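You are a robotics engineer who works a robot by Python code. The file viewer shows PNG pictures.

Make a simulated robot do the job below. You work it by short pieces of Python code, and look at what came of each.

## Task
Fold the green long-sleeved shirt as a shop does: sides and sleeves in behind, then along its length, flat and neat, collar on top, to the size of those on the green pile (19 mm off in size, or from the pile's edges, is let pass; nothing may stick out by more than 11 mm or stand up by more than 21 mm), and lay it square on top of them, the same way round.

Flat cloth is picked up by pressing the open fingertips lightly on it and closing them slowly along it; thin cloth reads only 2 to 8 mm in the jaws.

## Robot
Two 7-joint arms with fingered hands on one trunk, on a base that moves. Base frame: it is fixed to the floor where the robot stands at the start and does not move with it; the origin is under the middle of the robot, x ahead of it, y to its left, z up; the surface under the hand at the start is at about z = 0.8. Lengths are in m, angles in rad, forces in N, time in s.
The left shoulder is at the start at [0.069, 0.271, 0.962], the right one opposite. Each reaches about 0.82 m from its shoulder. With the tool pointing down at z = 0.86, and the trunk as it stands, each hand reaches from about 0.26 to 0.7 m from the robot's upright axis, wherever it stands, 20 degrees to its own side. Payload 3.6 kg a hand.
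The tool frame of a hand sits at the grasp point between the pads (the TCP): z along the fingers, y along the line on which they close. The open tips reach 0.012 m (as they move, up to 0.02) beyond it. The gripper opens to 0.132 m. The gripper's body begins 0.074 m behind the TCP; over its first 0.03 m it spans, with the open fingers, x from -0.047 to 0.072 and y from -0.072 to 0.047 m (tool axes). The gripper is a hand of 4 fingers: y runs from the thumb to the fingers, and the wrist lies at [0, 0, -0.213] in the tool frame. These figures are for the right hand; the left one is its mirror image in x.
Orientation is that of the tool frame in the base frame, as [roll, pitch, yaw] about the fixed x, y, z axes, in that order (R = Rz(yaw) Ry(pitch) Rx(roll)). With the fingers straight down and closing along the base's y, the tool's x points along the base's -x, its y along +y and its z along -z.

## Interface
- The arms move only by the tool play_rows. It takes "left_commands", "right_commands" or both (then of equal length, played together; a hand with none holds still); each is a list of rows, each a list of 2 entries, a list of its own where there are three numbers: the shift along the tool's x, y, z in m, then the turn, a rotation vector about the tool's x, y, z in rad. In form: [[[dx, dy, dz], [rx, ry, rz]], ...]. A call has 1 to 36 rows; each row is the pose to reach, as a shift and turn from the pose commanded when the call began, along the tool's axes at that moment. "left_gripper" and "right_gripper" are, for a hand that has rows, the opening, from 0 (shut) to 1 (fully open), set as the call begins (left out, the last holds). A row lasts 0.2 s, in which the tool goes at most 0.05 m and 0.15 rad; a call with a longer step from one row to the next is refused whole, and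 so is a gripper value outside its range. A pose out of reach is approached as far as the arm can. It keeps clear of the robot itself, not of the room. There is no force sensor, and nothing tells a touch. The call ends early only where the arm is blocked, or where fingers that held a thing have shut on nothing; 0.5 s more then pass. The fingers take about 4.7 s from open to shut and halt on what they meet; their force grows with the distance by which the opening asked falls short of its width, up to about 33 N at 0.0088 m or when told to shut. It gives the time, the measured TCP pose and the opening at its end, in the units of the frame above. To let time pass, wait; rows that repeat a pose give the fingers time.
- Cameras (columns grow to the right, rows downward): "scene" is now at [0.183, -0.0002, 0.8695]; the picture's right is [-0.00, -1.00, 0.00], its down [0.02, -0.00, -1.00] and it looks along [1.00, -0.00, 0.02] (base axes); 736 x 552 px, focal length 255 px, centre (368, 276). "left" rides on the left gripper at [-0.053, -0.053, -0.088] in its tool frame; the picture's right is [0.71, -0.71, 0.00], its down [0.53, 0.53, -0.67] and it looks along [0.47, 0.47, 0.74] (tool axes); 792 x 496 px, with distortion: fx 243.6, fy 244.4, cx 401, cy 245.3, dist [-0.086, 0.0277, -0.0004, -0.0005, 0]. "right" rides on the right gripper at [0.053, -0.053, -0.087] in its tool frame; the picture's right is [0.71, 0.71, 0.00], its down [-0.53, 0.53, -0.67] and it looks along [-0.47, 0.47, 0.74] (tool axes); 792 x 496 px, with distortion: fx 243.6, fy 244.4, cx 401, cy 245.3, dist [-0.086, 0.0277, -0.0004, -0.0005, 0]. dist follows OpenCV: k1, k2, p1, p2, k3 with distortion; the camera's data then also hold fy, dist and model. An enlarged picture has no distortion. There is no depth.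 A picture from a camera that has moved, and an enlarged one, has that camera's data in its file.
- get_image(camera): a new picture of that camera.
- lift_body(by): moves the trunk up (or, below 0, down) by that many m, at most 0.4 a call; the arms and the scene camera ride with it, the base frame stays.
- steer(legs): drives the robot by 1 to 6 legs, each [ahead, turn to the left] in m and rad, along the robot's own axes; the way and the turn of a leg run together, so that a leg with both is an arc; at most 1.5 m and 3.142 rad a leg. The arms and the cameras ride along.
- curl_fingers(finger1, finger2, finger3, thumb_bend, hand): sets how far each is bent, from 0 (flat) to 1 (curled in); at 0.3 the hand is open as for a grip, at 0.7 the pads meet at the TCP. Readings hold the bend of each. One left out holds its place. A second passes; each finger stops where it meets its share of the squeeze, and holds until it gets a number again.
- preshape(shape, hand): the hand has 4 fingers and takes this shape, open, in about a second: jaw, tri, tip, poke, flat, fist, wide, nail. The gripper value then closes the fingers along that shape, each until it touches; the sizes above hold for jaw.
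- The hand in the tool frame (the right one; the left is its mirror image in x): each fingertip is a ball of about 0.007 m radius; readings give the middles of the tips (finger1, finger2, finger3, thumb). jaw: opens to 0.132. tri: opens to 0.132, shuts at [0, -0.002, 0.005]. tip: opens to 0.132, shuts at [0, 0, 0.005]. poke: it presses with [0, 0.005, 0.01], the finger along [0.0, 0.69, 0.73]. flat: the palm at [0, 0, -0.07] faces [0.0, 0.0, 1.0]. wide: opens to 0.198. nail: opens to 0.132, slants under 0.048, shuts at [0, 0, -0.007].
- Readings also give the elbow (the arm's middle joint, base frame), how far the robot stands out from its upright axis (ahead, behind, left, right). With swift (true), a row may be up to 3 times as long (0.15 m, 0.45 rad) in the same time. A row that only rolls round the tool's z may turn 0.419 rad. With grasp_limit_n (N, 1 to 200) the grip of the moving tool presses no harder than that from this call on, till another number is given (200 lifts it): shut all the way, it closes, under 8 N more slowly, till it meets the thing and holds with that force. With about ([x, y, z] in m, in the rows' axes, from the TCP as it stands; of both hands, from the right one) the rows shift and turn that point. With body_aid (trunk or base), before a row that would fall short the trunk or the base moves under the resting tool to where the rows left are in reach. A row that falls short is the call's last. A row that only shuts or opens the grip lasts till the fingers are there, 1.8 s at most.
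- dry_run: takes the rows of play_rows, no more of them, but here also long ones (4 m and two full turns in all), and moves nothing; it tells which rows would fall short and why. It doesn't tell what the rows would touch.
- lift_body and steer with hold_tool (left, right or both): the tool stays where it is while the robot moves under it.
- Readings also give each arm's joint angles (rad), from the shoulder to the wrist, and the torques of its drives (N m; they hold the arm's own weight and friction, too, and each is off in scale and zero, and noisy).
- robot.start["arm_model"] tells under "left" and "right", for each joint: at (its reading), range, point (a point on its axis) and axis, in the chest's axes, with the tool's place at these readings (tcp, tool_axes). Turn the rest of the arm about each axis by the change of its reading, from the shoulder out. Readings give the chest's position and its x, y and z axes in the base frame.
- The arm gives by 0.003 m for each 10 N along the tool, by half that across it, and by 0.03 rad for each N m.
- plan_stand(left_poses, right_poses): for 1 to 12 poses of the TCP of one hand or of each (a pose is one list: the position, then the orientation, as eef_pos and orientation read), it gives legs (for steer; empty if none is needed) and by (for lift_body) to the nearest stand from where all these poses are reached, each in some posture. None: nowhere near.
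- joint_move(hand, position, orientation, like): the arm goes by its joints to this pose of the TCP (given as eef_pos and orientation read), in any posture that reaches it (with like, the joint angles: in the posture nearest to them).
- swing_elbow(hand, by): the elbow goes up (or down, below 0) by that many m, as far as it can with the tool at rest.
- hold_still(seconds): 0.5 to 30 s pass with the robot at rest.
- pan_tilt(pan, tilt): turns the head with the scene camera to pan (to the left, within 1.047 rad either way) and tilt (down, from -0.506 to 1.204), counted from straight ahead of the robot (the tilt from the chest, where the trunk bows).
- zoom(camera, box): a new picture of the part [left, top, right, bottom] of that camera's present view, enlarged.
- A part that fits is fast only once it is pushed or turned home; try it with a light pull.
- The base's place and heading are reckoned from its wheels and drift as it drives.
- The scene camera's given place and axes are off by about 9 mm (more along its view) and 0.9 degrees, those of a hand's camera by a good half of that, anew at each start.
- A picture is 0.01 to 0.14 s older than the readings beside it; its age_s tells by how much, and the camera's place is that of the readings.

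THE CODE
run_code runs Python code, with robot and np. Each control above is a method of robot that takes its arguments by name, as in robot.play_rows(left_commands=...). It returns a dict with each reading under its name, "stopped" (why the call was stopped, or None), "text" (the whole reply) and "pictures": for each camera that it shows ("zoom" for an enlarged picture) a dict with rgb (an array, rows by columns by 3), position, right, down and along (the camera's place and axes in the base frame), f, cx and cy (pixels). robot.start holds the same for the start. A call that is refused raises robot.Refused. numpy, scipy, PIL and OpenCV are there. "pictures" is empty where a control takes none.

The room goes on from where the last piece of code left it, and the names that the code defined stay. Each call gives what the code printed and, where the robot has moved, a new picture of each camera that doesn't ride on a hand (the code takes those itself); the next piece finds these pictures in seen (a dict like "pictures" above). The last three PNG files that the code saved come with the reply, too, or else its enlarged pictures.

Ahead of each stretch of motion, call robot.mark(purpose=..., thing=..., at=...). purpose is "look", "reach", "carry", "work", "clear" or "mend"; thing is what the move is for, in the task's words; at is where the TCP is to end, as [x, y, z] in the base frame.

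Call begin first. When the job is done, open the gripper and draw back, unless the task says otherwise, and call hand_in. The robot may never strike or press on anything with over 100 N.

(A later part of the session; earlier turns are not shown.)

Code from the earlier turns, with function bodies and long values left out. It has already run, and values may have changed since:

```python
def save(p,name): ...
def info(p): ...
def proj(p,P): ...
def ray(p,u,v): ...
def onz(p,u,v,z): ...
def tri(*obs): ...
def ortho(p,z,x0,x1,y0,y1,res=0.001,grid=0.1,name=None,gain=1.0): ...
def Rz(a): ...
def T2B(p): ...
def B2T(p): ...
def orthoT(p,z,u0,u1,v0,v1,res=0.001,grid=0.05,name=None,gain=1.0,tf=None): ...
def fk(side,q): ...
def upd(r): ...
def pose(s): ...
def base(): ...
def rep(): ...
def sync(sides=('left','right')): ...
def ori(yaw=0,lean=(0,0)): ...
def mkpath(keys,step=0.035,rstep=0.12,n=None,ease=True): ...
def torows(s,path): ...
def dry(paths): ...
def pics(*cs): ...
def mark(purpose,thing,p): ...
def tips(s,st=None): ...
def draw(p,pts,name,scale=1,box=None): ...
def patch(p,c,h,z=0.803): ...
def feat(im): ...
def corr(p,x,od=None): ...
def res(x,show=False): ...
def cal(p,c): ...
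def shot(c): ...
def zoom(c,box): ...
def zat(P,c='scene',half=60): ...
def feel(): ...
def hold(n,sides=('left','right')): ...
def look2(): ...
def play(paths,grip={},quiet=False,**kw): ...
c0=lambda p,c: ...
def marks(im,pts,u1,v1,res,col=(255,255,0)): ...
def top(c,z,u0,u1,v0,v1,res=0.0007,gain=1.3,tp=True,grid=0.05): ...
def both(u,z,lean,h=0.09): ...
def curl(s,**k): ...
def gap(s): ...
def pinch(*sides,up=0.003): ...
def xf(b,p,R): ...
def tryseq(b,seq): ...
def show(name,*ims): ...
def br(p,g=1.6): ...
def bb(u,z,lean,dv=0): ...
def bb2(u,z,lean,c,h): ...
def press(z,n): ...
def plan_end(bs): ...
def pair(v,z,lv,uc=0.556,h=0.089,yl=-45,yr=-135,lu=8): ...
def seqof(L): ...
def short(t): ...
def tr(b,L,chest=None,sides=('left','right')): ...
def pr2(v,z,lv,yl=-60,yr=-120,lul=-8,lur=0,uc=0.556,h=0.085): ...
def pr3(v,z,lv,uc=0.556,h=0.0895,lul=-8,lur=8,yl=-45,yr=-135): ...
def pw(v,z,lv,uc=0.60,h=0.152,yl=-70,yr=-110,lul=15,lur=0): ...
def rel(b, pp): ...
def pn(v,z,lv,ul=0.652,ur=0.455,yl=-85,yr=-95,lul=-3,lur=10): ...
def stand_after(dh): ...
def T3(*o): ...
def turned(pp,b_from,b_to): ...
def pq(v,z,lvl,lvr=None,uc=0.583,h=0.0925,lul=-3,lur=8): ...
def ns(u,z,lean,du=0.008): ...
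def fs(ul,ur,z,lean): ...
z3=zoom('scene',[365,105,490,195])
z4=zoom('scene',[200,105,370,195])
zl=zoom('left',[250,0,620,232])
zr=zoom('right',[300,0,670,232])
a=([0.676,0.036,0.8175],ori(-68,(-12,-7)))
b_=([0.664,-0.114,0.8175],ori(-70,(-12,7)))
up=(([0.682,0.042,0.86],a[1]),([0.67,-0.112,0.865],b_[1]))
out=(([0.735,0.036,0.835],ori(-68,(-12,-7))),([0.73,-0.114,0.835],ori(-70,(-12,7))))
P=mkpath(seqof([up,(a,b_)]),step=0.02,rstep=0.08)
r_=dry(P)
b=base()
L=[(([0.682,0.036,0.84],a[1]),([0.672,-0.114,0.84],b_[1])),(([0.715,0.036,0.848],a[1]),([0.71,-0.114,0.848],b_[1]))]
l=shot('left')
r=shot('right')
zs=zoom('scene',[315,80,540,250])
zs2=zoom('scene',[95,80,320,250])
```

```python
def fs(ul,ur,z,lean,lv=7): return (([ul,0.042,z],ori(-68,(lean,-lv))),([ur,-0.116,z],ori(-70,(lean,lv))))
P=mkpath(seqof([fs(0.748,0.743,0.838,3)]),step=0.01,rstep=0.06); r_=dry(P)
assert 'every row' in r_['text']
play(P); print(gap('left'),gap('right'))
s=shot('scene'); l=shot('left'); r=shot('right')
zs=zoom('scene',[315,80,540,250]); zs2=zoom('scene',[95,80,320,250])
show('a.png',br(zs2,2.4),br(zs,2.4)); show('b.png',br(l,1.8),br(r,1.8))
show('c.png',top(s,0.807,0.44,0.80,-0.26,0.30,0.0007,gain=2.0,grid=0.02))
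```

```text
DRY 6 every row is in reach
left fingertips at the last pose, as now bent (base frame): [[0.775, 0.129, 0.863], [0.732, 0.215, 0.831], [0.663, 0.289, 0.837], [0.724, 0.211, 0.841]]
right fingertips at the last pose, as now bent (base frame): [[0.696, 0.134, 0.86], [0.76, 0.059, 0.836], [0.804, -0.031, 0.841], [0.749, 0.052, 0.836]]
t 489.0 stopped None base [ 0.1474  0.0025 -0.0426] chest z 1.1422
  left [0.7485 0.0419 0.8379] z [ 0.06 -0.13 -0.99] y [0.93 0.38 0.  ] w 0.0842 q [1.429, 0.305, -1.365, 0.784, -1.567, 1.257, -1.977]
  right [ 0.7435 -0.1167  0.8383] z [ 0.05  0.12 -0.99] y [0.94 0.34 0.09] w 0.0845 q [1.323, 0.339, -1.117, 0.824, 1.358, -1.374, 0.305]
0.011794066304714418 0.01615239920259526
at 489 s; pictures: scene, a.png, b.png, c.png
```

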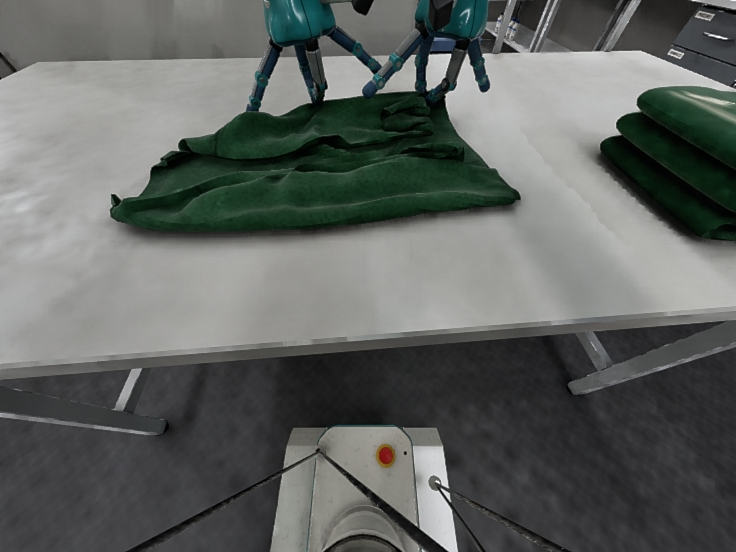

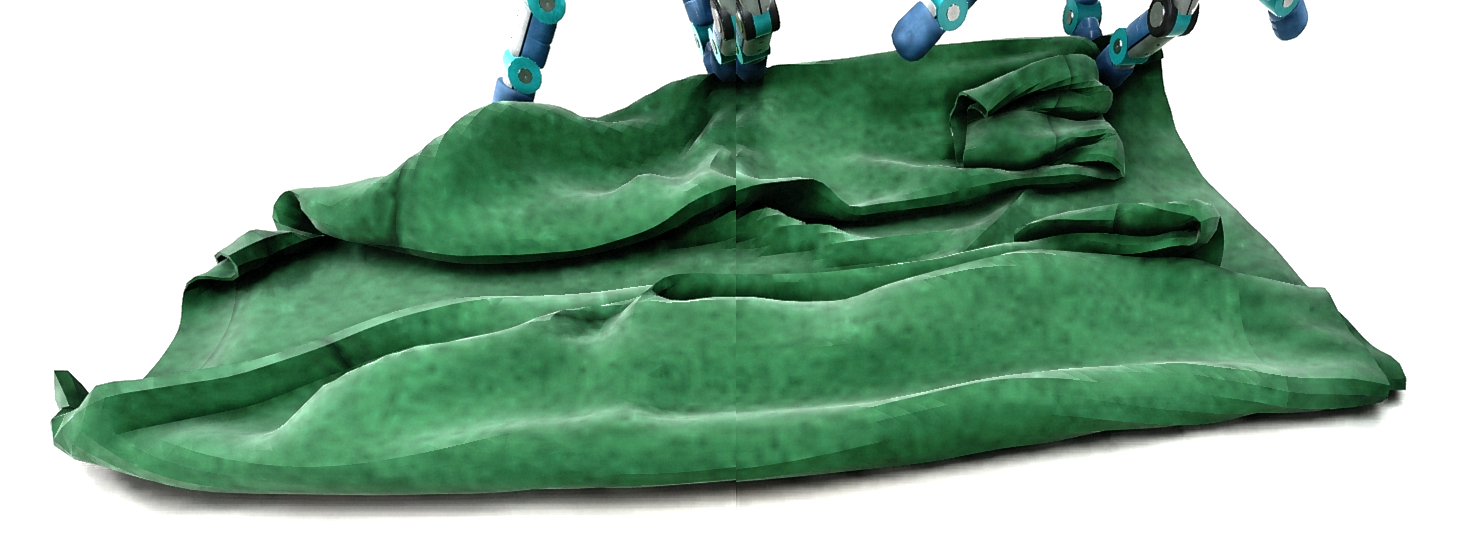

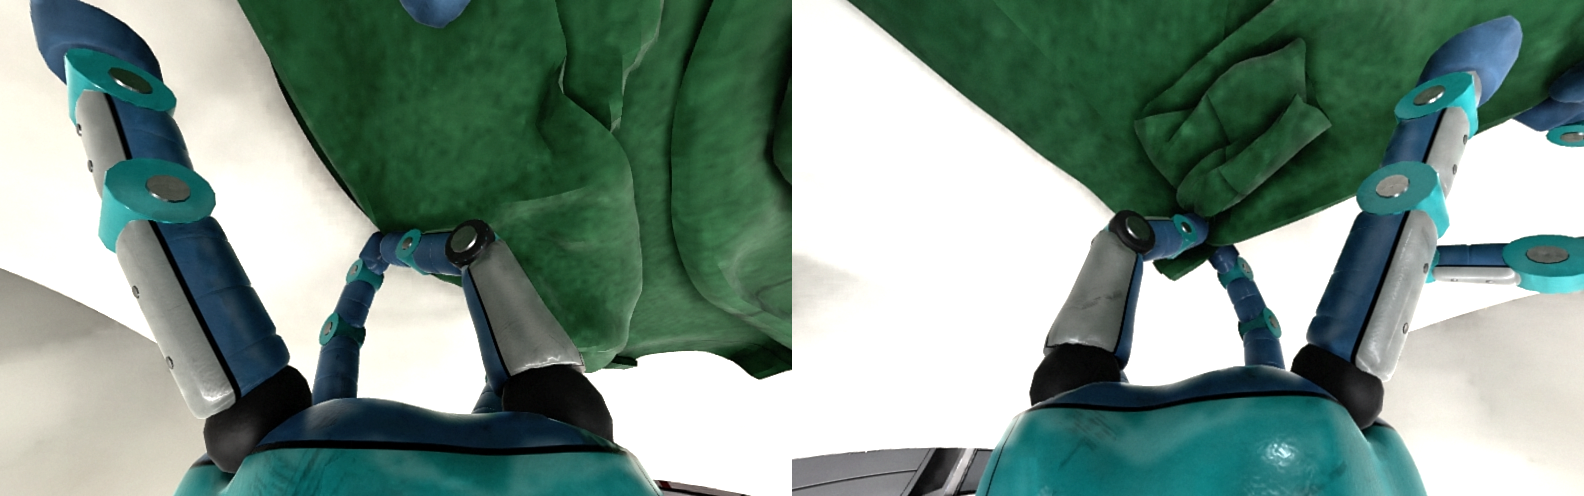

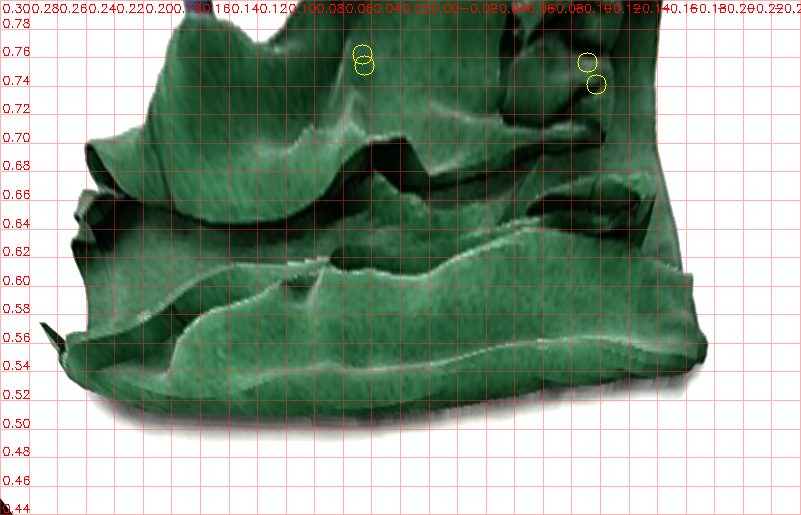

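```python
play(mkpath(seqof([fs(0.752,0.748,0.818,3)]),n=3),quiet=True)
curl('left',finger2=0.58,thumb_bend=0.62); curl('right',finger2=0.56,thumb_bend=0.62)
P=mkpath({'left':[([0.745,0.045,0.86],ori(-68,(3,-7))),([0.70,0.09,0.915],ori(-60,(0,-3)))],'right':[([0.745,-0.116,0.86],ori(-70,(3,7))),([0.73,-0.13,0.905],ori(-70,(3,3)))]},step=0.03); r_=dry(P)
play(P)
s=shot('scene'); l=shot('left'); r=shot('right')
zs=zoom('scene',[315,80,540,250]); zs2=zoom('scene',[95,80,320,250])
show('a.png',br(zs2,2.4),br(zs,2.4)); show('b.png',br(l,1.8),br(r,1.8))
show('c.png',top(l,0.81,0.52,0.80,-0.04,0.28,0.0005,gain=2.0,grid=0.02),top(r,0.81,0.52,0.80,-0.22,0.1,0.0005,gain=2.0,grid=0.02))
```

```text
curl left [[27.9, 5.8], [-18.8, 5.0]] [0.0, 0.57, 0.0, 0.62] 
 curl right [[29.2, 4.9], [-21.0, 5.0]] [0.0, 0.56, 0.0, 0.62] 
DRY 6 every row is in reach
left fingertips at the last pose, as now bent (base frame): [[0.729, 0.172, 0.932], [0.683, 0.263, 0.909], [0.595, 0.316, 0.923], [0.648, 0.231, 0.911]]
right fingertips at the last pose, as now bent (base frame): [[0.686, 0.118, 0.92], [0.765, 0.052, 0.902], [0.794, -0.048, 0.914], [0.724, 0.026, 0.899]]
t 493.6 stopped None base [ 0.1474  0.0025 -0.0426] chest z 1.1405
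  left [0.6999 0.09   0.9147] z [-0.   -0.05 -1.  ] y [ 0.87  0.5  -0.03] w 0.0871 q [1.506, 0.592, -1.349, 1.25, -1.515, 1.433, -1.632]
  right [ 0.7303 -0.1304  0.9055] z [ 0.05  0.05 -1.  ] y [0.94 0.34 0.06] w 0.0868 q [1.414, 0.452, -1.136, 1.023, 1.4, -1.52, 0.428]
at 494 s; pictures: scene, a.png, b.png, c.png
```

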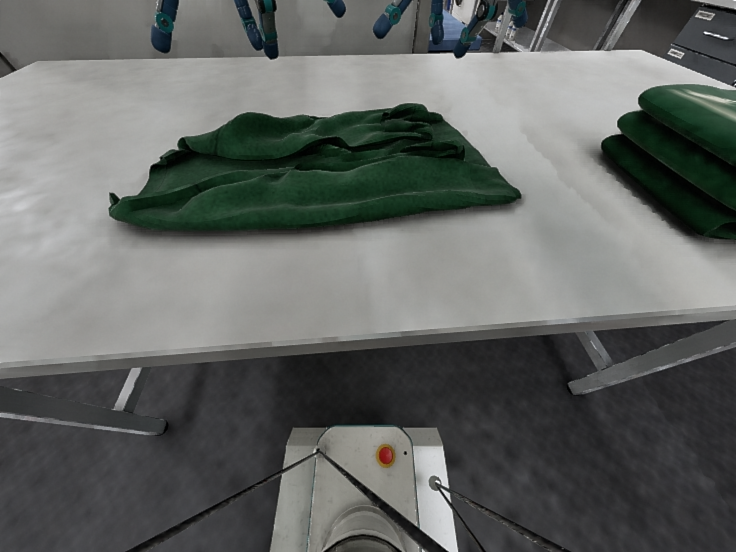

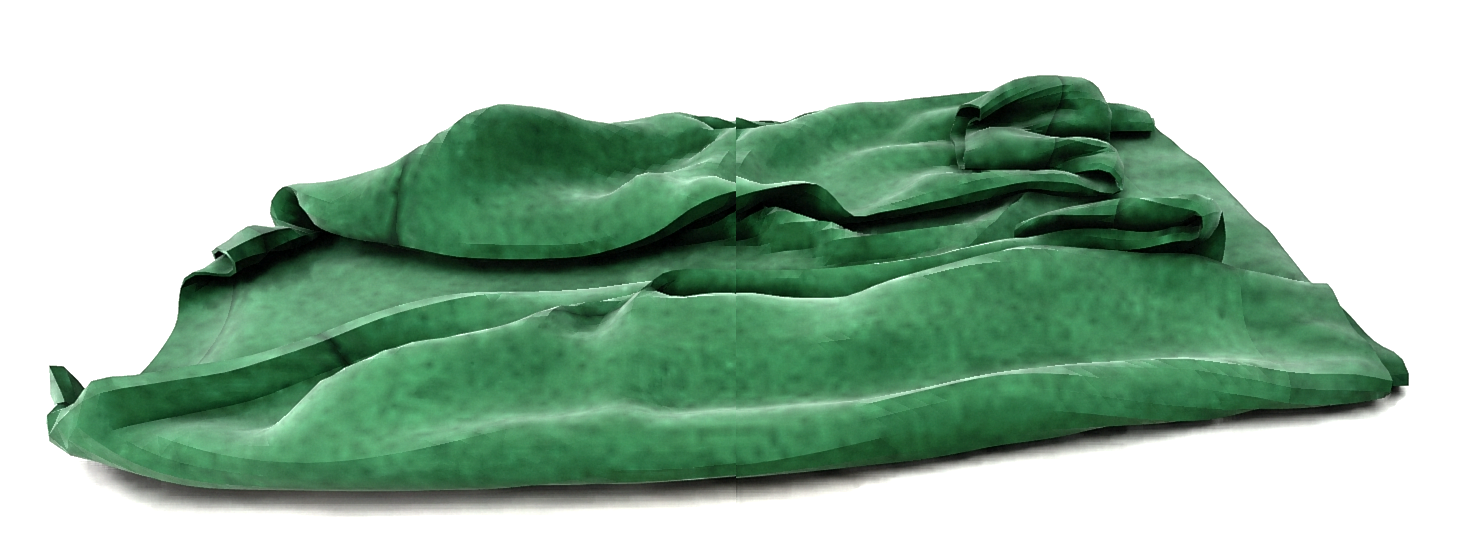

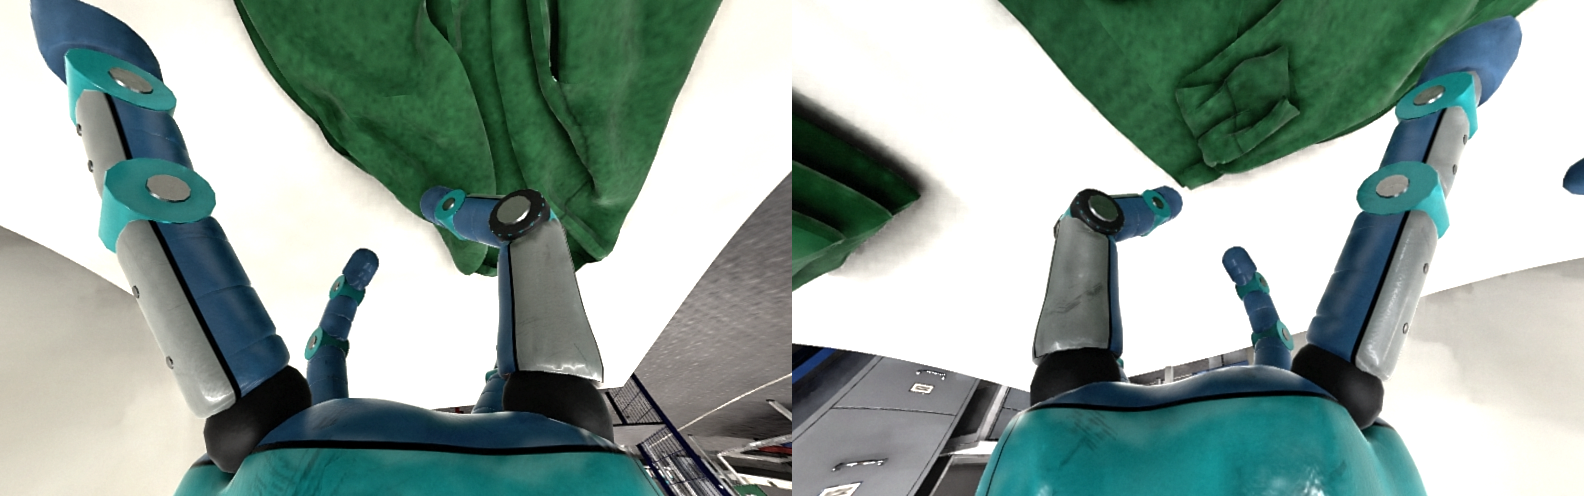

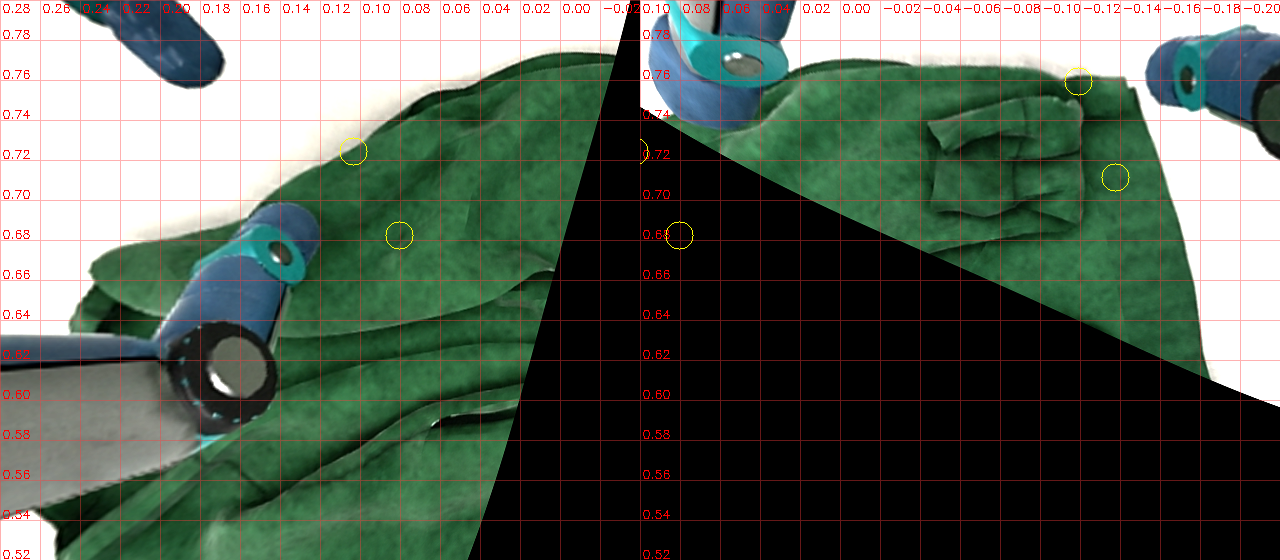

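```python
mark('mend','far cuff of the green shirt',(0.668,-0.118,0.826))
pc=np.array([0.718,-0.113,0.8195]); Rc=ori(-5,(3,6))
P=mkpath({'right':[(pc+[0,-0.003,0.05],ori(-15,(3,6))),(pc,Rc)],'left':[([0.70,0.11,0.91],ori(-62)),([0.71,0.11,0.90],ori(-65))]},step=0.025,rstep=0.14); r_=dry(P)
assert 'every row' in r_['text']
curl('right',finger2=0.605,thumb_bend=0.605)
play(P,quiet=True); feel()
zs0=zoom('scene',[350,70,500,185])
pinch('right')
play(mkpath({'right':[(pc+[-0.005,0,0.028],Rc)]},n=3),quiet=True); print(gap('right'))
zs=zoom('scene',[350,70,500,185]); r=shot('right')
show('a.png',br(zs0,2.4),br(zs,2.4)); show('b.png',br(r,2.0))
```

```text
DRY 11 every row is in reach
left fingertips at the last pose, as now bent (base frame): [[0.728, 0.188, 0.912], [0.689, 0.283, 0.895], [0.607, 0.343, 0.912], [0.652, 0.253, 0.895]]
right fingertips at the last pose, as now bent (base frame): [[0.627, 0.035, 0.827], [0.721, 0.08, 0.818], [0.823, 0.062, 0.836], [0.728, 0.031, 0.813]]
 curl right [[23.2, 5.4], [-23.3, 4.5]] [0.0, 0.6, 0.0, 0.59] 
  left cmd [0.71 0.11 0.9 ] err [-0.2 -0.4  0.4] tips [[27.9, 5.8], [-20.1, 4.7]] w 0.0871 tq [15.24, 4.68, 5.56, 0.28]
  right cmd [ 0.718  -0.113   0.8195] err [-0.  -0.3 -0.2] tips [[23.2, 5.4], [-23.3, 4.5]] w 0.0878 tq [19.98, 4.06, 3.56, 0.45]
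 curl right [[10.4, 2.7], [-4.1, 2.5]] [0.0, 0.69, 0.0, 0.68] 
gaps [np.float64(0.0145)]
0.014443337564427413
at 499 s; pictures: scene, a.png, b.png
```

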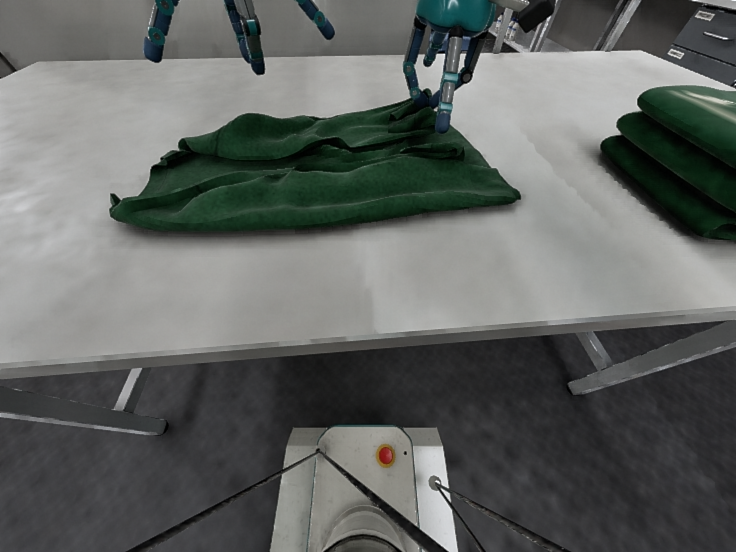

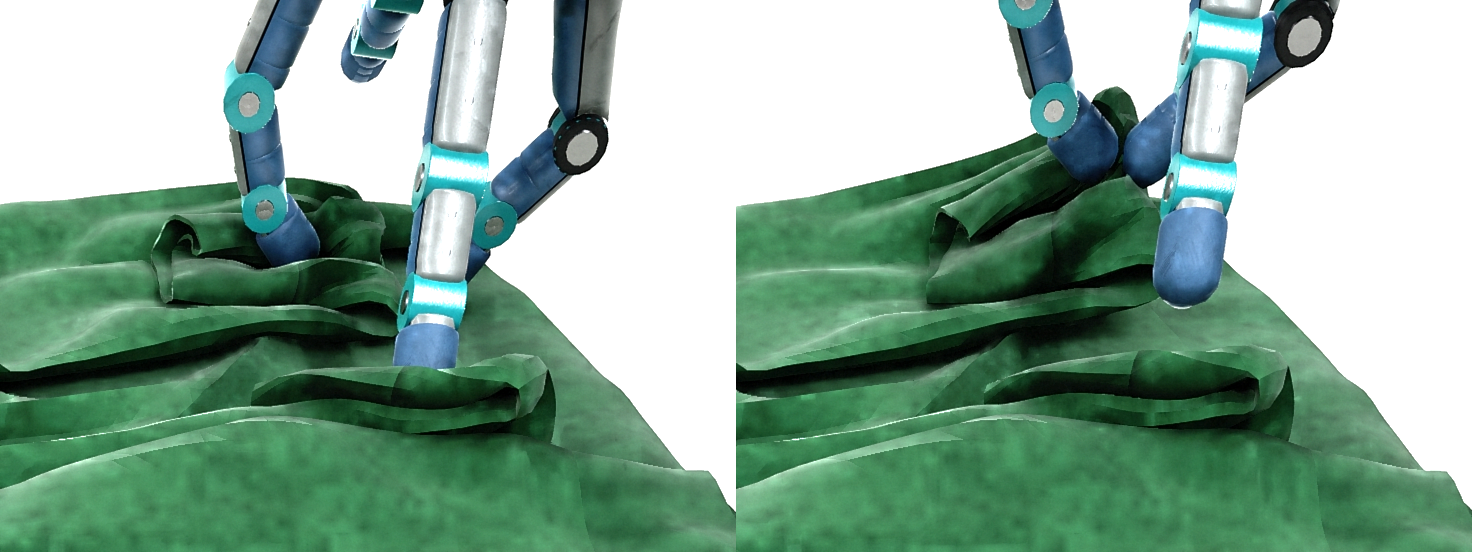

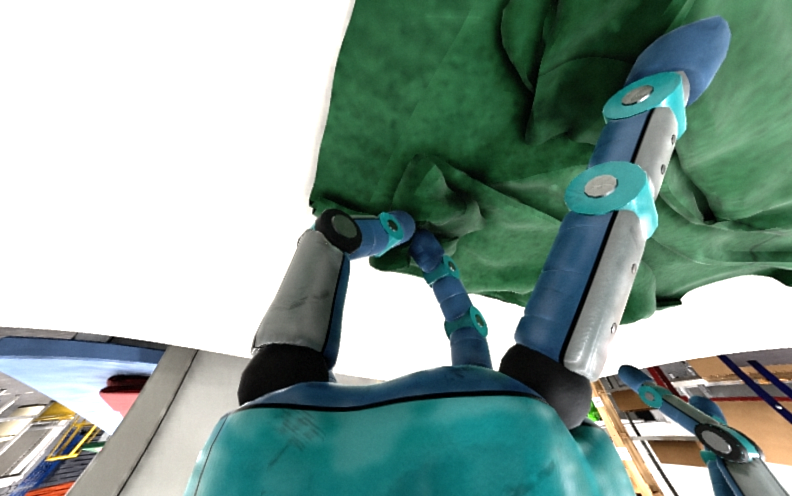

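```python
play(mkpath({'right':[([0.69,-0.118,0.85],Rc),([0.668,-0.121,0.838],Rc),([0.668,-0.121,0.823],Rc)]},step=0.015),quiet=True); feel()
curl('right',finger2=0.6,thumb_bend=0.6)
mark('reach','far side of the green shirt',(0.75,-0.13,0.812))
P=mkpath({'right':[([0.67,-0.123,0.865],Rc),([0.74,-0.135,0.875],ori(-10,(3,0)))],'left':[([0.72,0.09,0.895],ori(-65)),([0.735,0.07,0.885],ori(-68))]},step=0.03); r_=dry(P)
play(P)
s=shot('scene'); l=shot('left'); r=shot('right')
zs=zoom('scene',[315,80,540,250]); zs2=zoom('scene',[95,80,320,250])
show('a.png',br(zs2,2.4),br(zs,2.4)); show('b.png',br(l,1.8),br(r,1.8))
show('c.png',top(l,0.81,0.58,0.80,-0.04,0.22,0.0004,gain=2.0,grid=0.02),top(r,0.808,0.58,0.80,-0.2,0.04,0.0004,gain=2.0,grid=0.02))
```

```text
left cmd [0.71 0.11 0.9 ] err [-0.1 -0.2 -0.2] tips [[27.9, 5.8], [-20.1, 4.7]] w 0.0871 tq [15.57, 4.67, 5.57, -0.08]
  right cmd [ 0.668 -0.121  0.823] err [ 0.4 -0.3  0.5] tips [[10.3, 2.7], [-4.1, 2.5]] w 0.0845 tq [18.45, 3.71, 4.21, 0.57]
 curl right [[22.6, 5.4], [-23.7, 5.2]] [0.0, 0.6, 0.0, 0.6] 
DRY 6 every row is in reach
left fingertips at the last pose, as now bent (base frame): [[0.757, 0.151, 0.897], [0.724, 0.248, 0.88], [0.645, 0.313, 0.897], [0.684, 0.221, 0.88]]
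right fingertips at the last pose, as now bent (base frame): [[0.652, 0.028, 0.882], [0.751, 0.056, 0.871], [0.85, 0.038, 0.893], [0.753, 0.01, 0.87]]
t 503.7 stopped None base [ 0.1474  0.0025 -0.0426] chest z 1.1411
  left [0.735  0.0698 0.8846] z [ 0. -0. -1.] y [0.93 0.38 0.  ] w 0.0871 q [1.513, 0.379, -1.386, 0.885, -1.541, 1.436, -1.922]
  right [ 0.7402 -0.1353  0.8755] z [ 0.05  0.   -1.  ] y [0.17 0.98 0.01] w 0.0874 q [1.414, 0.394, -1.208, 0.909, 1.386, -1.47, -0.663]
at 504 s; pictures: scene, a.png, b.png, c.png
```

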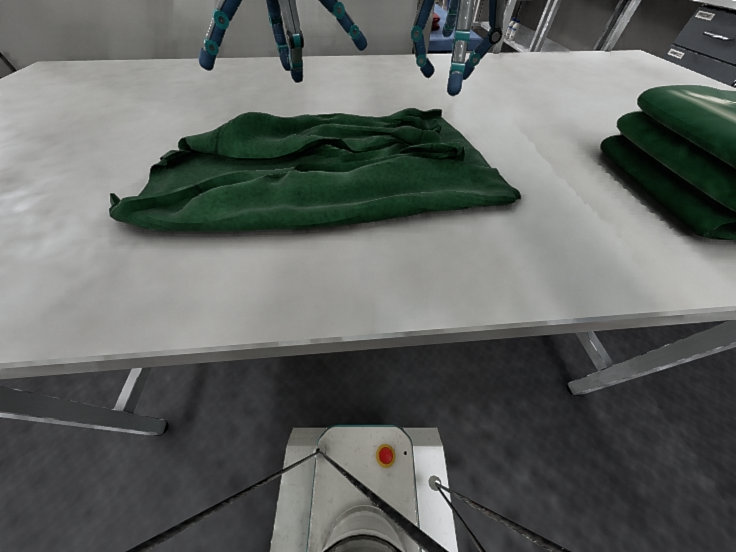

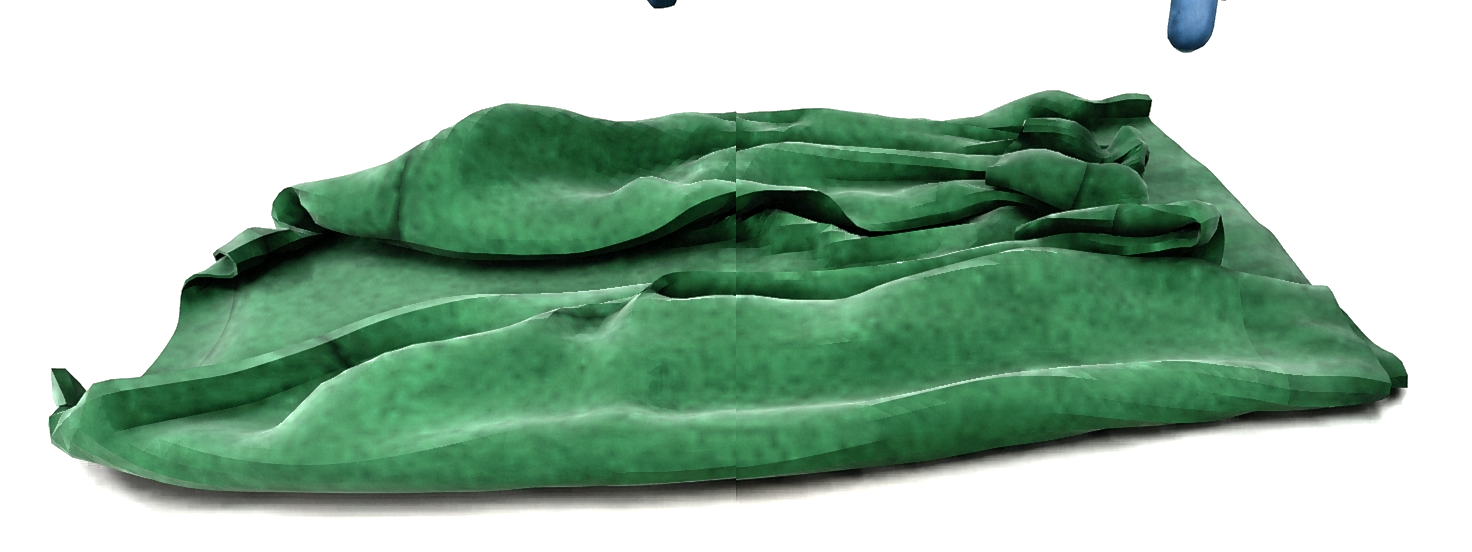

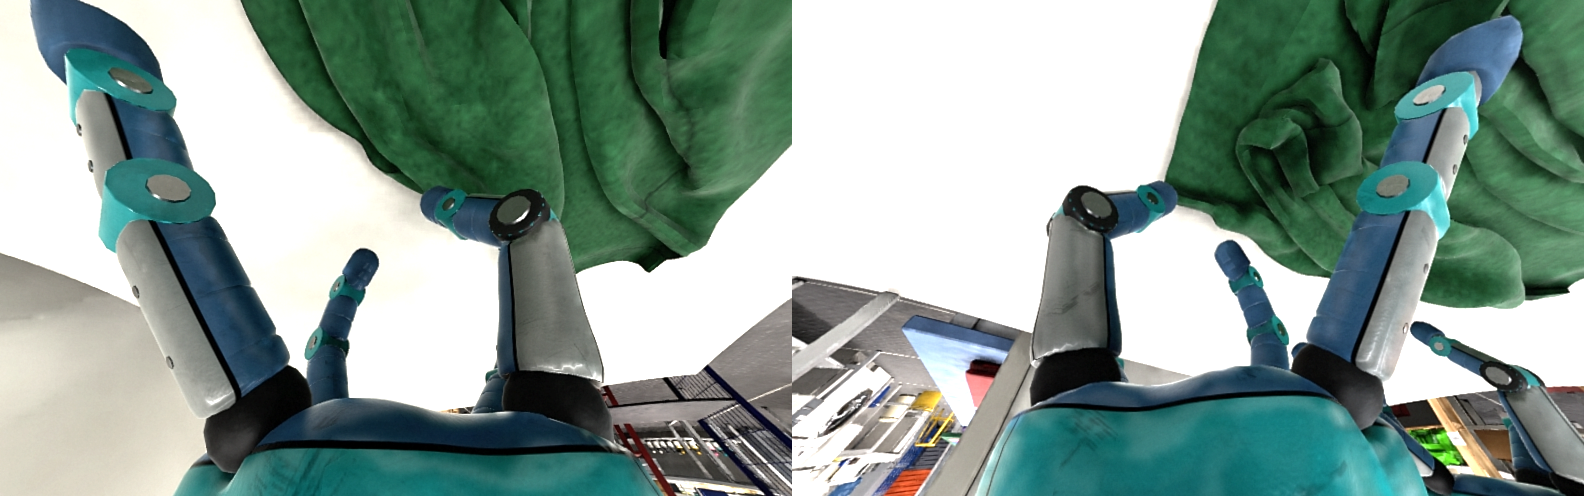

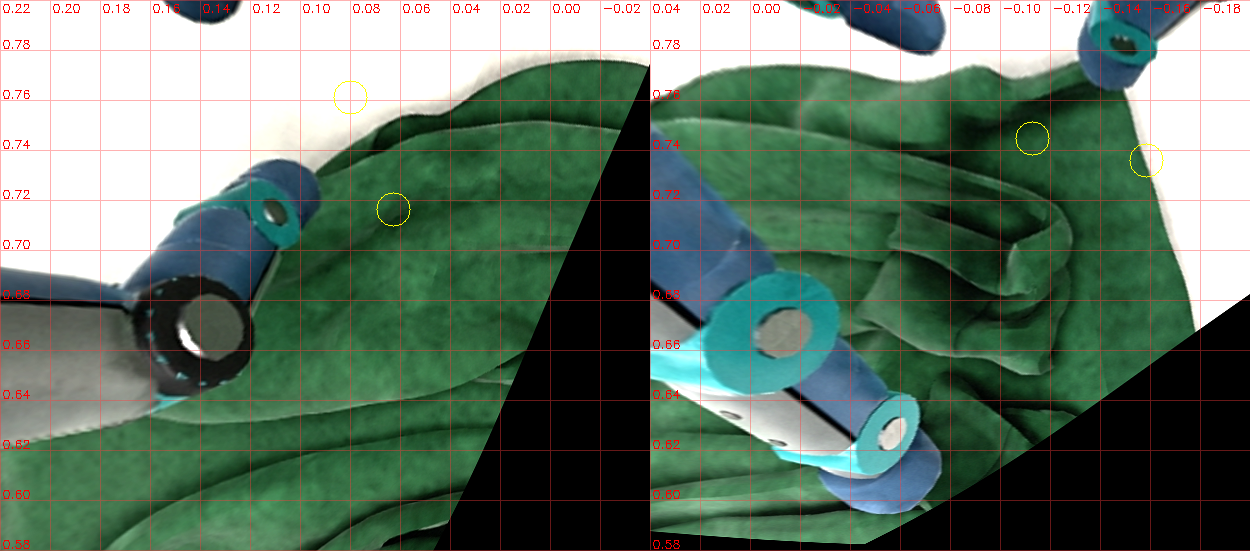

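```python
a=([0.747,0.047,0.8125],ori(-72,(-3,0))); b_=([0.758,-0.136,0.8115],ori(-8,(0,0)))
curl('left',finger2=0.61,thumb_bend=0.61)
P=mkpath(seqof([(a,b_)]),n=5); r_=dry(P)
assert 'every row' in r_['text']
play(P,quiet=True); feel()
pinch('left','right')
mark('work','far side of the green shirt',(0.686,-0.146,0.826))
def f2(ul,zl,ll,ur,zr,lr,dv): return (([ul,0.047+dv,zl],ori(-72,(ll,0))),([ur,-0.136+dv,zr],ori(-8,(lr,0))))
L=[f2(0.733,0.84,5,0.748,0.833,0,-0.002),f2(0.697,0.858,18,0.722,0.847,4,-0.005),f2(0.667,0.85,28,0.698,0.843,7,-0.008),f2(0.653,0.838,33,0.686,0.833,7,-0.01)]
P=mkpath(seqof(L),step=0.012,rstep=0.07); r_=dry(P)
assert 'every row' in r_['text']
play(P); print(gap('left'),gap('right'))
s=shot('scene'); l=shot('left'); r=shot('right')
zs=zoom('scene',[315,80,540,250]); zs2=zoom('scene',[95,80,320,250])
show('a.png',br(zs2,2.4),br(zs,2.4)); show('b.png',br(l,1.8),br(r,1.8))
show('c.png',top(s,0.808,0.46,0.80,-0.24,0.30,0.0007,gain=2.0,grid=0.02),top(r,0.808,0.46,0.80,-0.22,0.04,0.0007,gain=2.0,grid=0.02))
```

```text
curl left [[21.2, 3.4], [-22.1, 4.6]] [0.0, 0.61, 0.0, 0.6] 
DRY 5 left hand would fall short: row 5 (row 5: the arm is stretched; short by 0.008 m and 0.017 rad; the last pose is in reach with the trunk moved by -0.05 m; with body_aid the robot looks for a place from which the rows are in reach)
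left fingertips at the last pose, as now bent (base frame): [[0.769, 0.128, 0.823], [0.735, 0.223, 0.807], [0.668, 0.297, 0.826], [0.698, 0.201, 0.809]]
right fingertips at the last pose, as now bent (base frame): [[0.671, 0.028, 0.824], [0.767, 0.059, 0.807], [0.868, 0.045, 0.824], [0.771, 0.014, 0.807]]
Traceback (most recent call last):
  File "code152", line 4, in <module>
    assert 'every row' in r_['text']
           ^^^^^^^^^^^^^^^^^^^^^^^^^
AssertionError
at 505 s; pictures: scene
```

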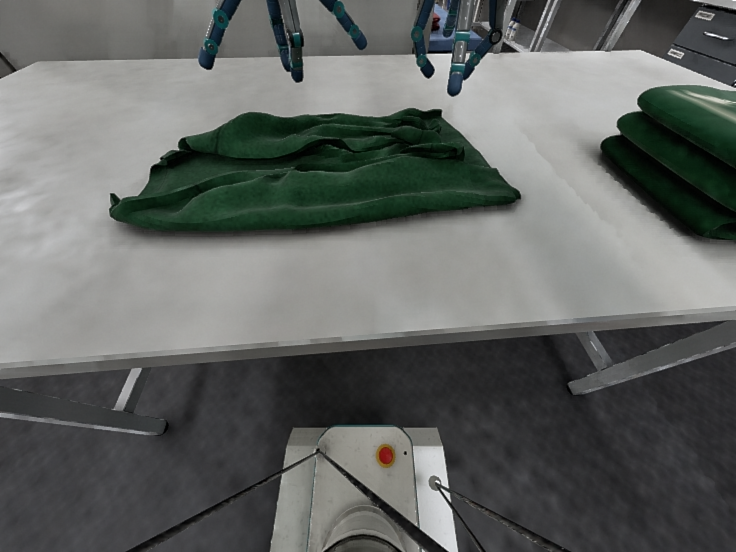

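```python
a=([0.747,0.047,0.8135],ori(-72,(3,-6))); b_=([0.758,-0.136,0.8115],ori(-8,(0,0)))
P=mkpath(seqof([(a,b_)]),n=5); r_=dry(P)
assert 'every row' in r_['text']
play(P,quiet=True); feel()
pinch('left','right')
mark('work','far side of the green shirt',(0.686,-0.146,0.826))
def f2(ul,zl,ll,ur,zr,lr,dv): return (([ul,0.047+dv,zl],ori(-72,(ll,-4))),([ur,-0.136+dv,zr],ori(-8,(lr,0))))
L=[f2(0.733,0.84,8,0.748,0.833,0,-0.002),f2(0.697,0.858,18,0.722,0.847,4,-0.005),f2(0.667,0.85,28,0.698,0.843,7,-0.008),f2(0.653,0.838,33,0.686,0.833,7,-0.01)]
P=mkpath(seqof(L),step=0.012,rstep=0.07); r_=dry(P)
assert 'every row' in r_['text']
play(P); print(gap('left'),gap('right'))
s=shot('scene'); l=shot('left'); r=shot('right')
zs=zoom('scene',[315,80,540,250]); zs2=zoom('scene',[95,80,320,250])
show('a.png',br(zs2,2.4),br(zs,2.4)); show('b.png',br(l,1.8),br(r,1.8))
show('c.png',top(s,0.808,0.46,0.80,-0.24,0.30,0.0007,gain=2.0,grid=0.02),top(r,0.808,0.46,0.80,-0.22,0.04,0.0007,gain=2.0,grid=0.02))
```

```text
DRY 5 every row is in reach
left fingertips at the last pose, as now bent (base frame): [[0.767, 0.129, 0.837], [0.736, 0.223, 0.809], [0.667, 0.297, 0.814], [0.699, 0.201, 0.808]]
right fingertips at the last pose, as now bent (base frame): [[0.671, 0.028, 0.824], [0.767, 0.059, 0.807], [0.868, 0.045, 0.824], [0.771, 0.014, 0.807]]
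  left cmd [0.747  0.047  0.8135] err [-0.5 -0.7  3.2] tips [[21.2, 3.4], [-19.6, 4.6]] w 0.0868 tq [13.49, 4.04, 2.89, 0.13]
  right cmd [ 0.758  -0.136   0.8115] err [-1.1  0.   1.9] tips [[22.6, 5.4], [-23.7, 5.2]] w 0.0874 tq [20.16, 3.34, 0.2, -0.56]
 curl left [[11.1, 2.7], [-4.5, 2.1]] [0.0, 0.69, 0.0, 0.68] 
 curl right [[11.4, 3.6], [-2.9, 1.8]] [0.0, 0.68, 0.0, 0.68] 
gaps [np.float64(0.0156), np.float64(0.0145)]
DRY 12 every row is in reach
left fingertips at the last pose, as now bent (base frame): [[0.666, 0.096, 0.871], [0.638, 0.188, 0.841], [0.578, 0.266, 0.825], [0.626, 0.18, 0.834]]
right fingertips at the last pose, as now bent (base frame): [[0.602, 0.002, 0.833], [0.701, 0.023, 0.83], [0.798, 0.019, 0.857], [0.702, 0.008, 0.831]]
t 511.3 stopped None base [ 0.1474  0.0025 -0.0426] chest z 1.1417
  left [0.6527 0.0369 0.8381] z [ 0.54 -0.07 -0.84] y [0.8  0.33 0.49] w 0.0845 q [1.442, 0.545, -1.627, 1.789, -2.358, 1.222, -1.0]
  right [ 0.6857 -0.1463  0.8339] z [ 0.12 -0.   -0.99] y [0.14 0.99 0.01] w 0.0845 q [1.297, 0.569, -1.29, 1.349, 1.292, -1.372, -0.428]
0.014730241002780642 0.013377966960640917
at 511 s; pictures: scene, a.png, b.png, c.png
```

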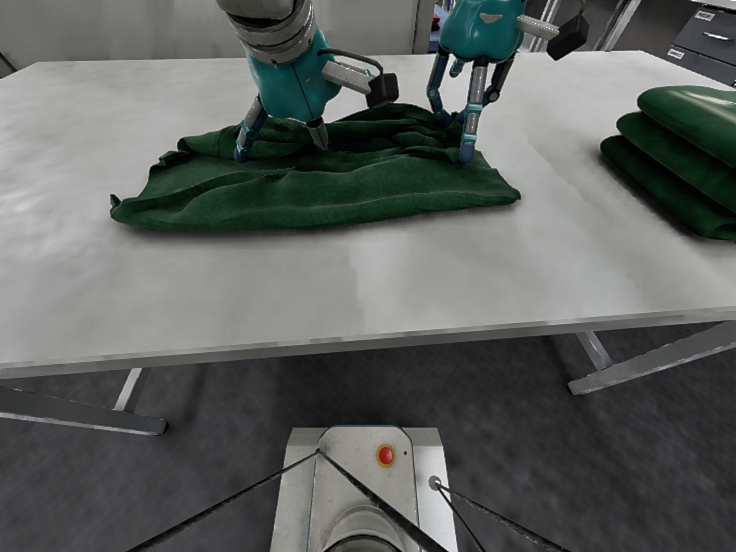

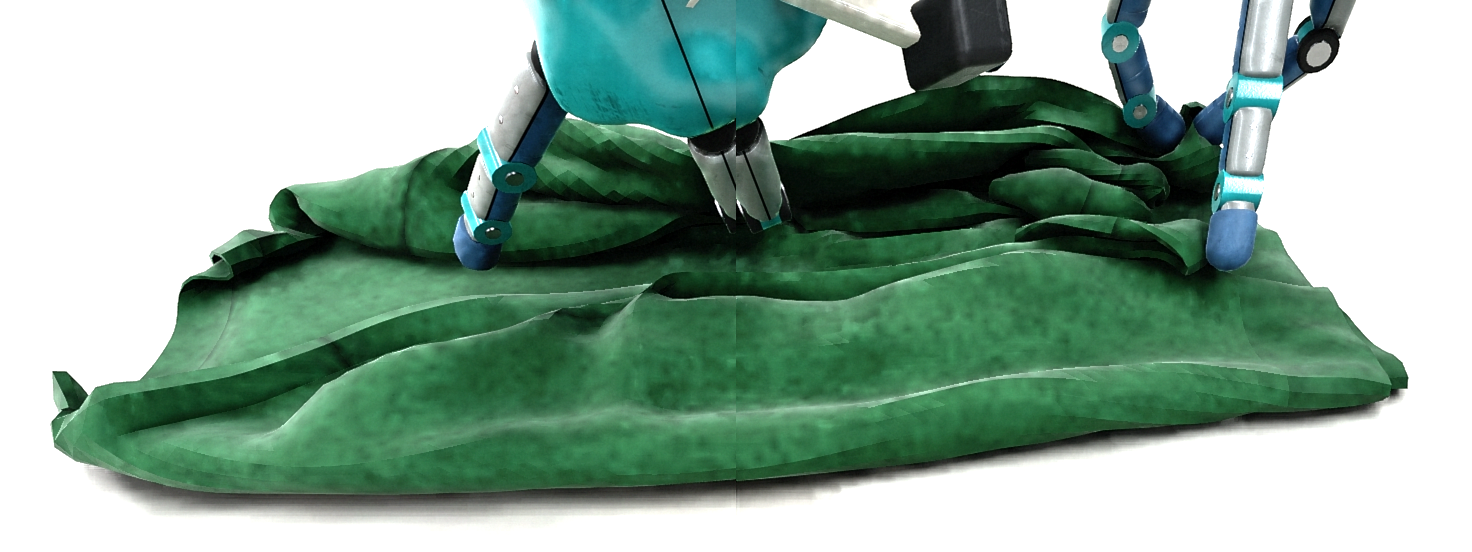

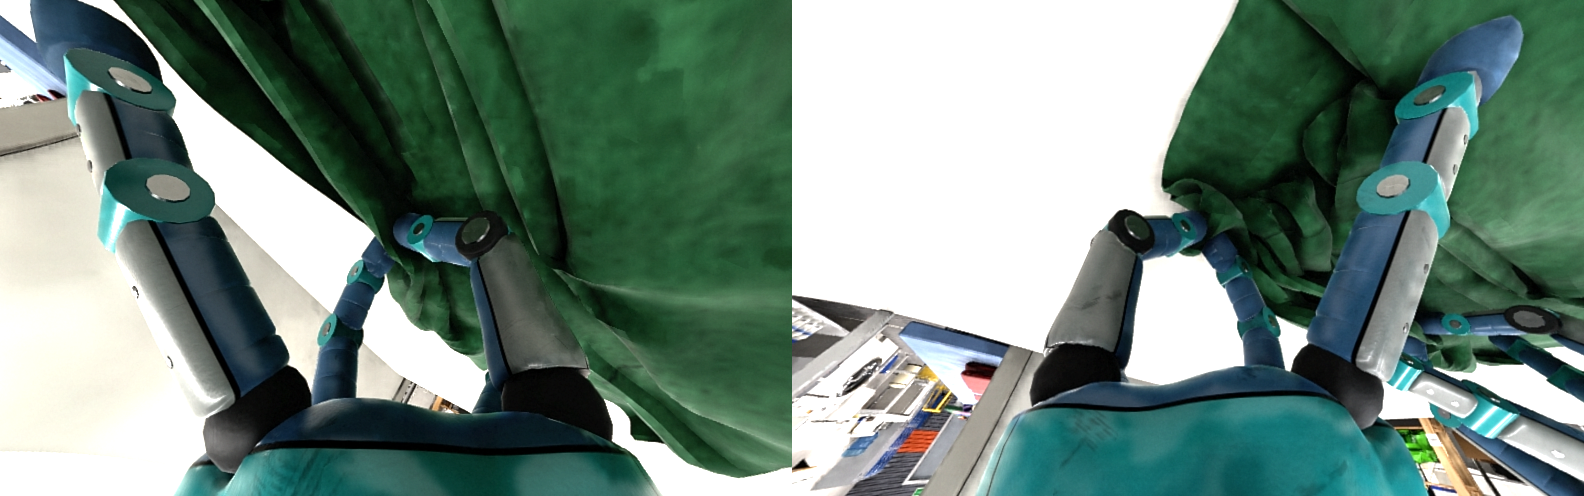

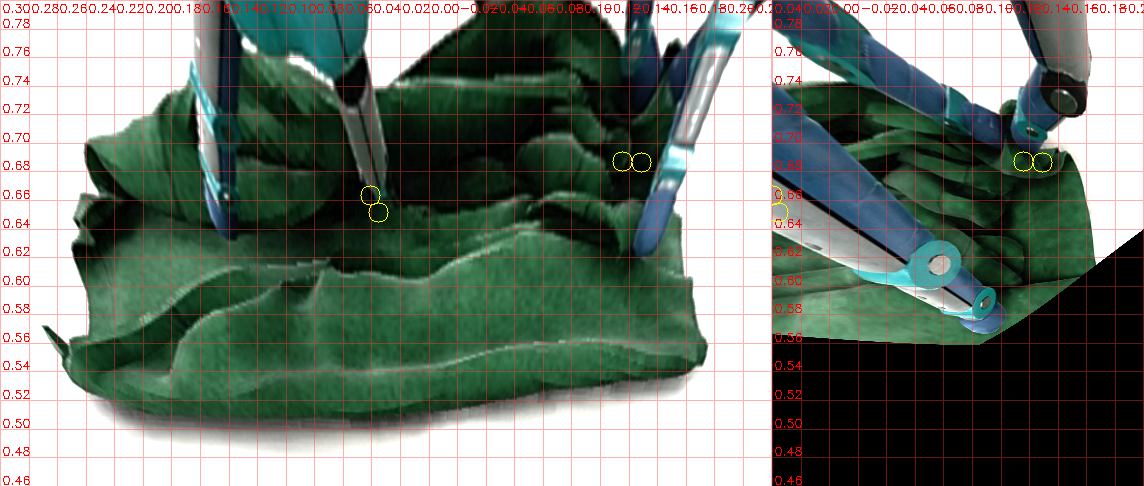

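```python
mark('work','far side of the green shirt',(0.685,-0.095,0.828))
curl('left',finger1=0.45)
print([B2T(t).round(3) for t in tips('left')])
L=[(([0.655,0.037,0.84],ori(-75,(42,-4))),([0.70,-0.146,0.84],ori(-8,(7,0))))]
play(mkpath(seqof(L),n=3),quiet=True)
curl('right',finger2=0.6,thumb_bend=0.6)
zs0=zoom('scene',[315,80,540,250])
P=mkpath({'right':[([0.705,-0.15,0.875],ori(-15,(5,0))),([0.745,-0.115,0.885],ori(-65,(5,0))),([0.752,-0.095,0.875],ori(-83,(8,0)))]},step=0.03,rstep=0.14); r_=dry(P)
assert 'every row' in r_['text']
play(P)
curl('right',finger1=0.42,finger3=0.42,finger2=0.68,thumb_bend=0.68); print([B2T(t).round(3) for t in tips('right')])
s=shot('scene'); l=shot('left'); r=shot('right')
zs=zoom('scene',[315,80,540,250])
show('a.png',br(zs0,2.4),br(zs,2.4)); show('b.png',br(l,1.8),br(r,1.8))
show('c.png',top(r,0.808,0.56,0.80,-0.2,0.06,0.0004,gain=2.0,grid=0.02))
```

```text
curl left [[11.1, 2.7], [-3.6, 1.9]] [0.38, 0.68, 0.0, 0.68] 
[array([ 0.671, -0.019,  0.846]), array([0.663, 0.04 , 0.841]), array([0.622, 0.129, 0.825]), array([0.651, 0.035, 0.835])]
 curl right [[23.4, 5.3], [-23.3, 5.4]] [0.0, 0.6, 0.0, 0.61] 
DRY 12 every row is in reach
right fingertips at the last pose, as now bent (base frame): [[0.719, 0.168, 0.885], [0.776, 0.083, 0.873], [0.786, -0.018, 0.889], [0.734, 0.068, 0.866]]
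t 517.8 stopped None base [ 0.1474  0.0025 -0.0426] chest z 1.1414
  left [0.6546 0.0369 0.8398] z [ 0.67 -0.06 -0.74] y [0.72 0.28 0.63] w 0.0333 q [1.436, 0.52, -1.688, 1.841, -2.564, 1.299, -0.915]
  right [ 0.752  -0.0956  0.8749] z [ 0.14  0.   -0.99] y [0.98 0.12 0.14] w 0.0874 q [1.422, 0.293, -1.176, 0.848, 1.281, -1.422, 0.653]
 curl right [[10.4, 5.0], [-9.9, 6.0]] [0.33, 0.68, 0.21, 0.68] 
[array([ 0.744, -0.029,  0.868]), array([ 0.763, -0.094,  0.872]), array([ 0.763, -0.175,  0.874]), array([ 0.743, -0.097,  0.868])]
at 519 s; pictures: scene, a.png, b.png, c.png
```

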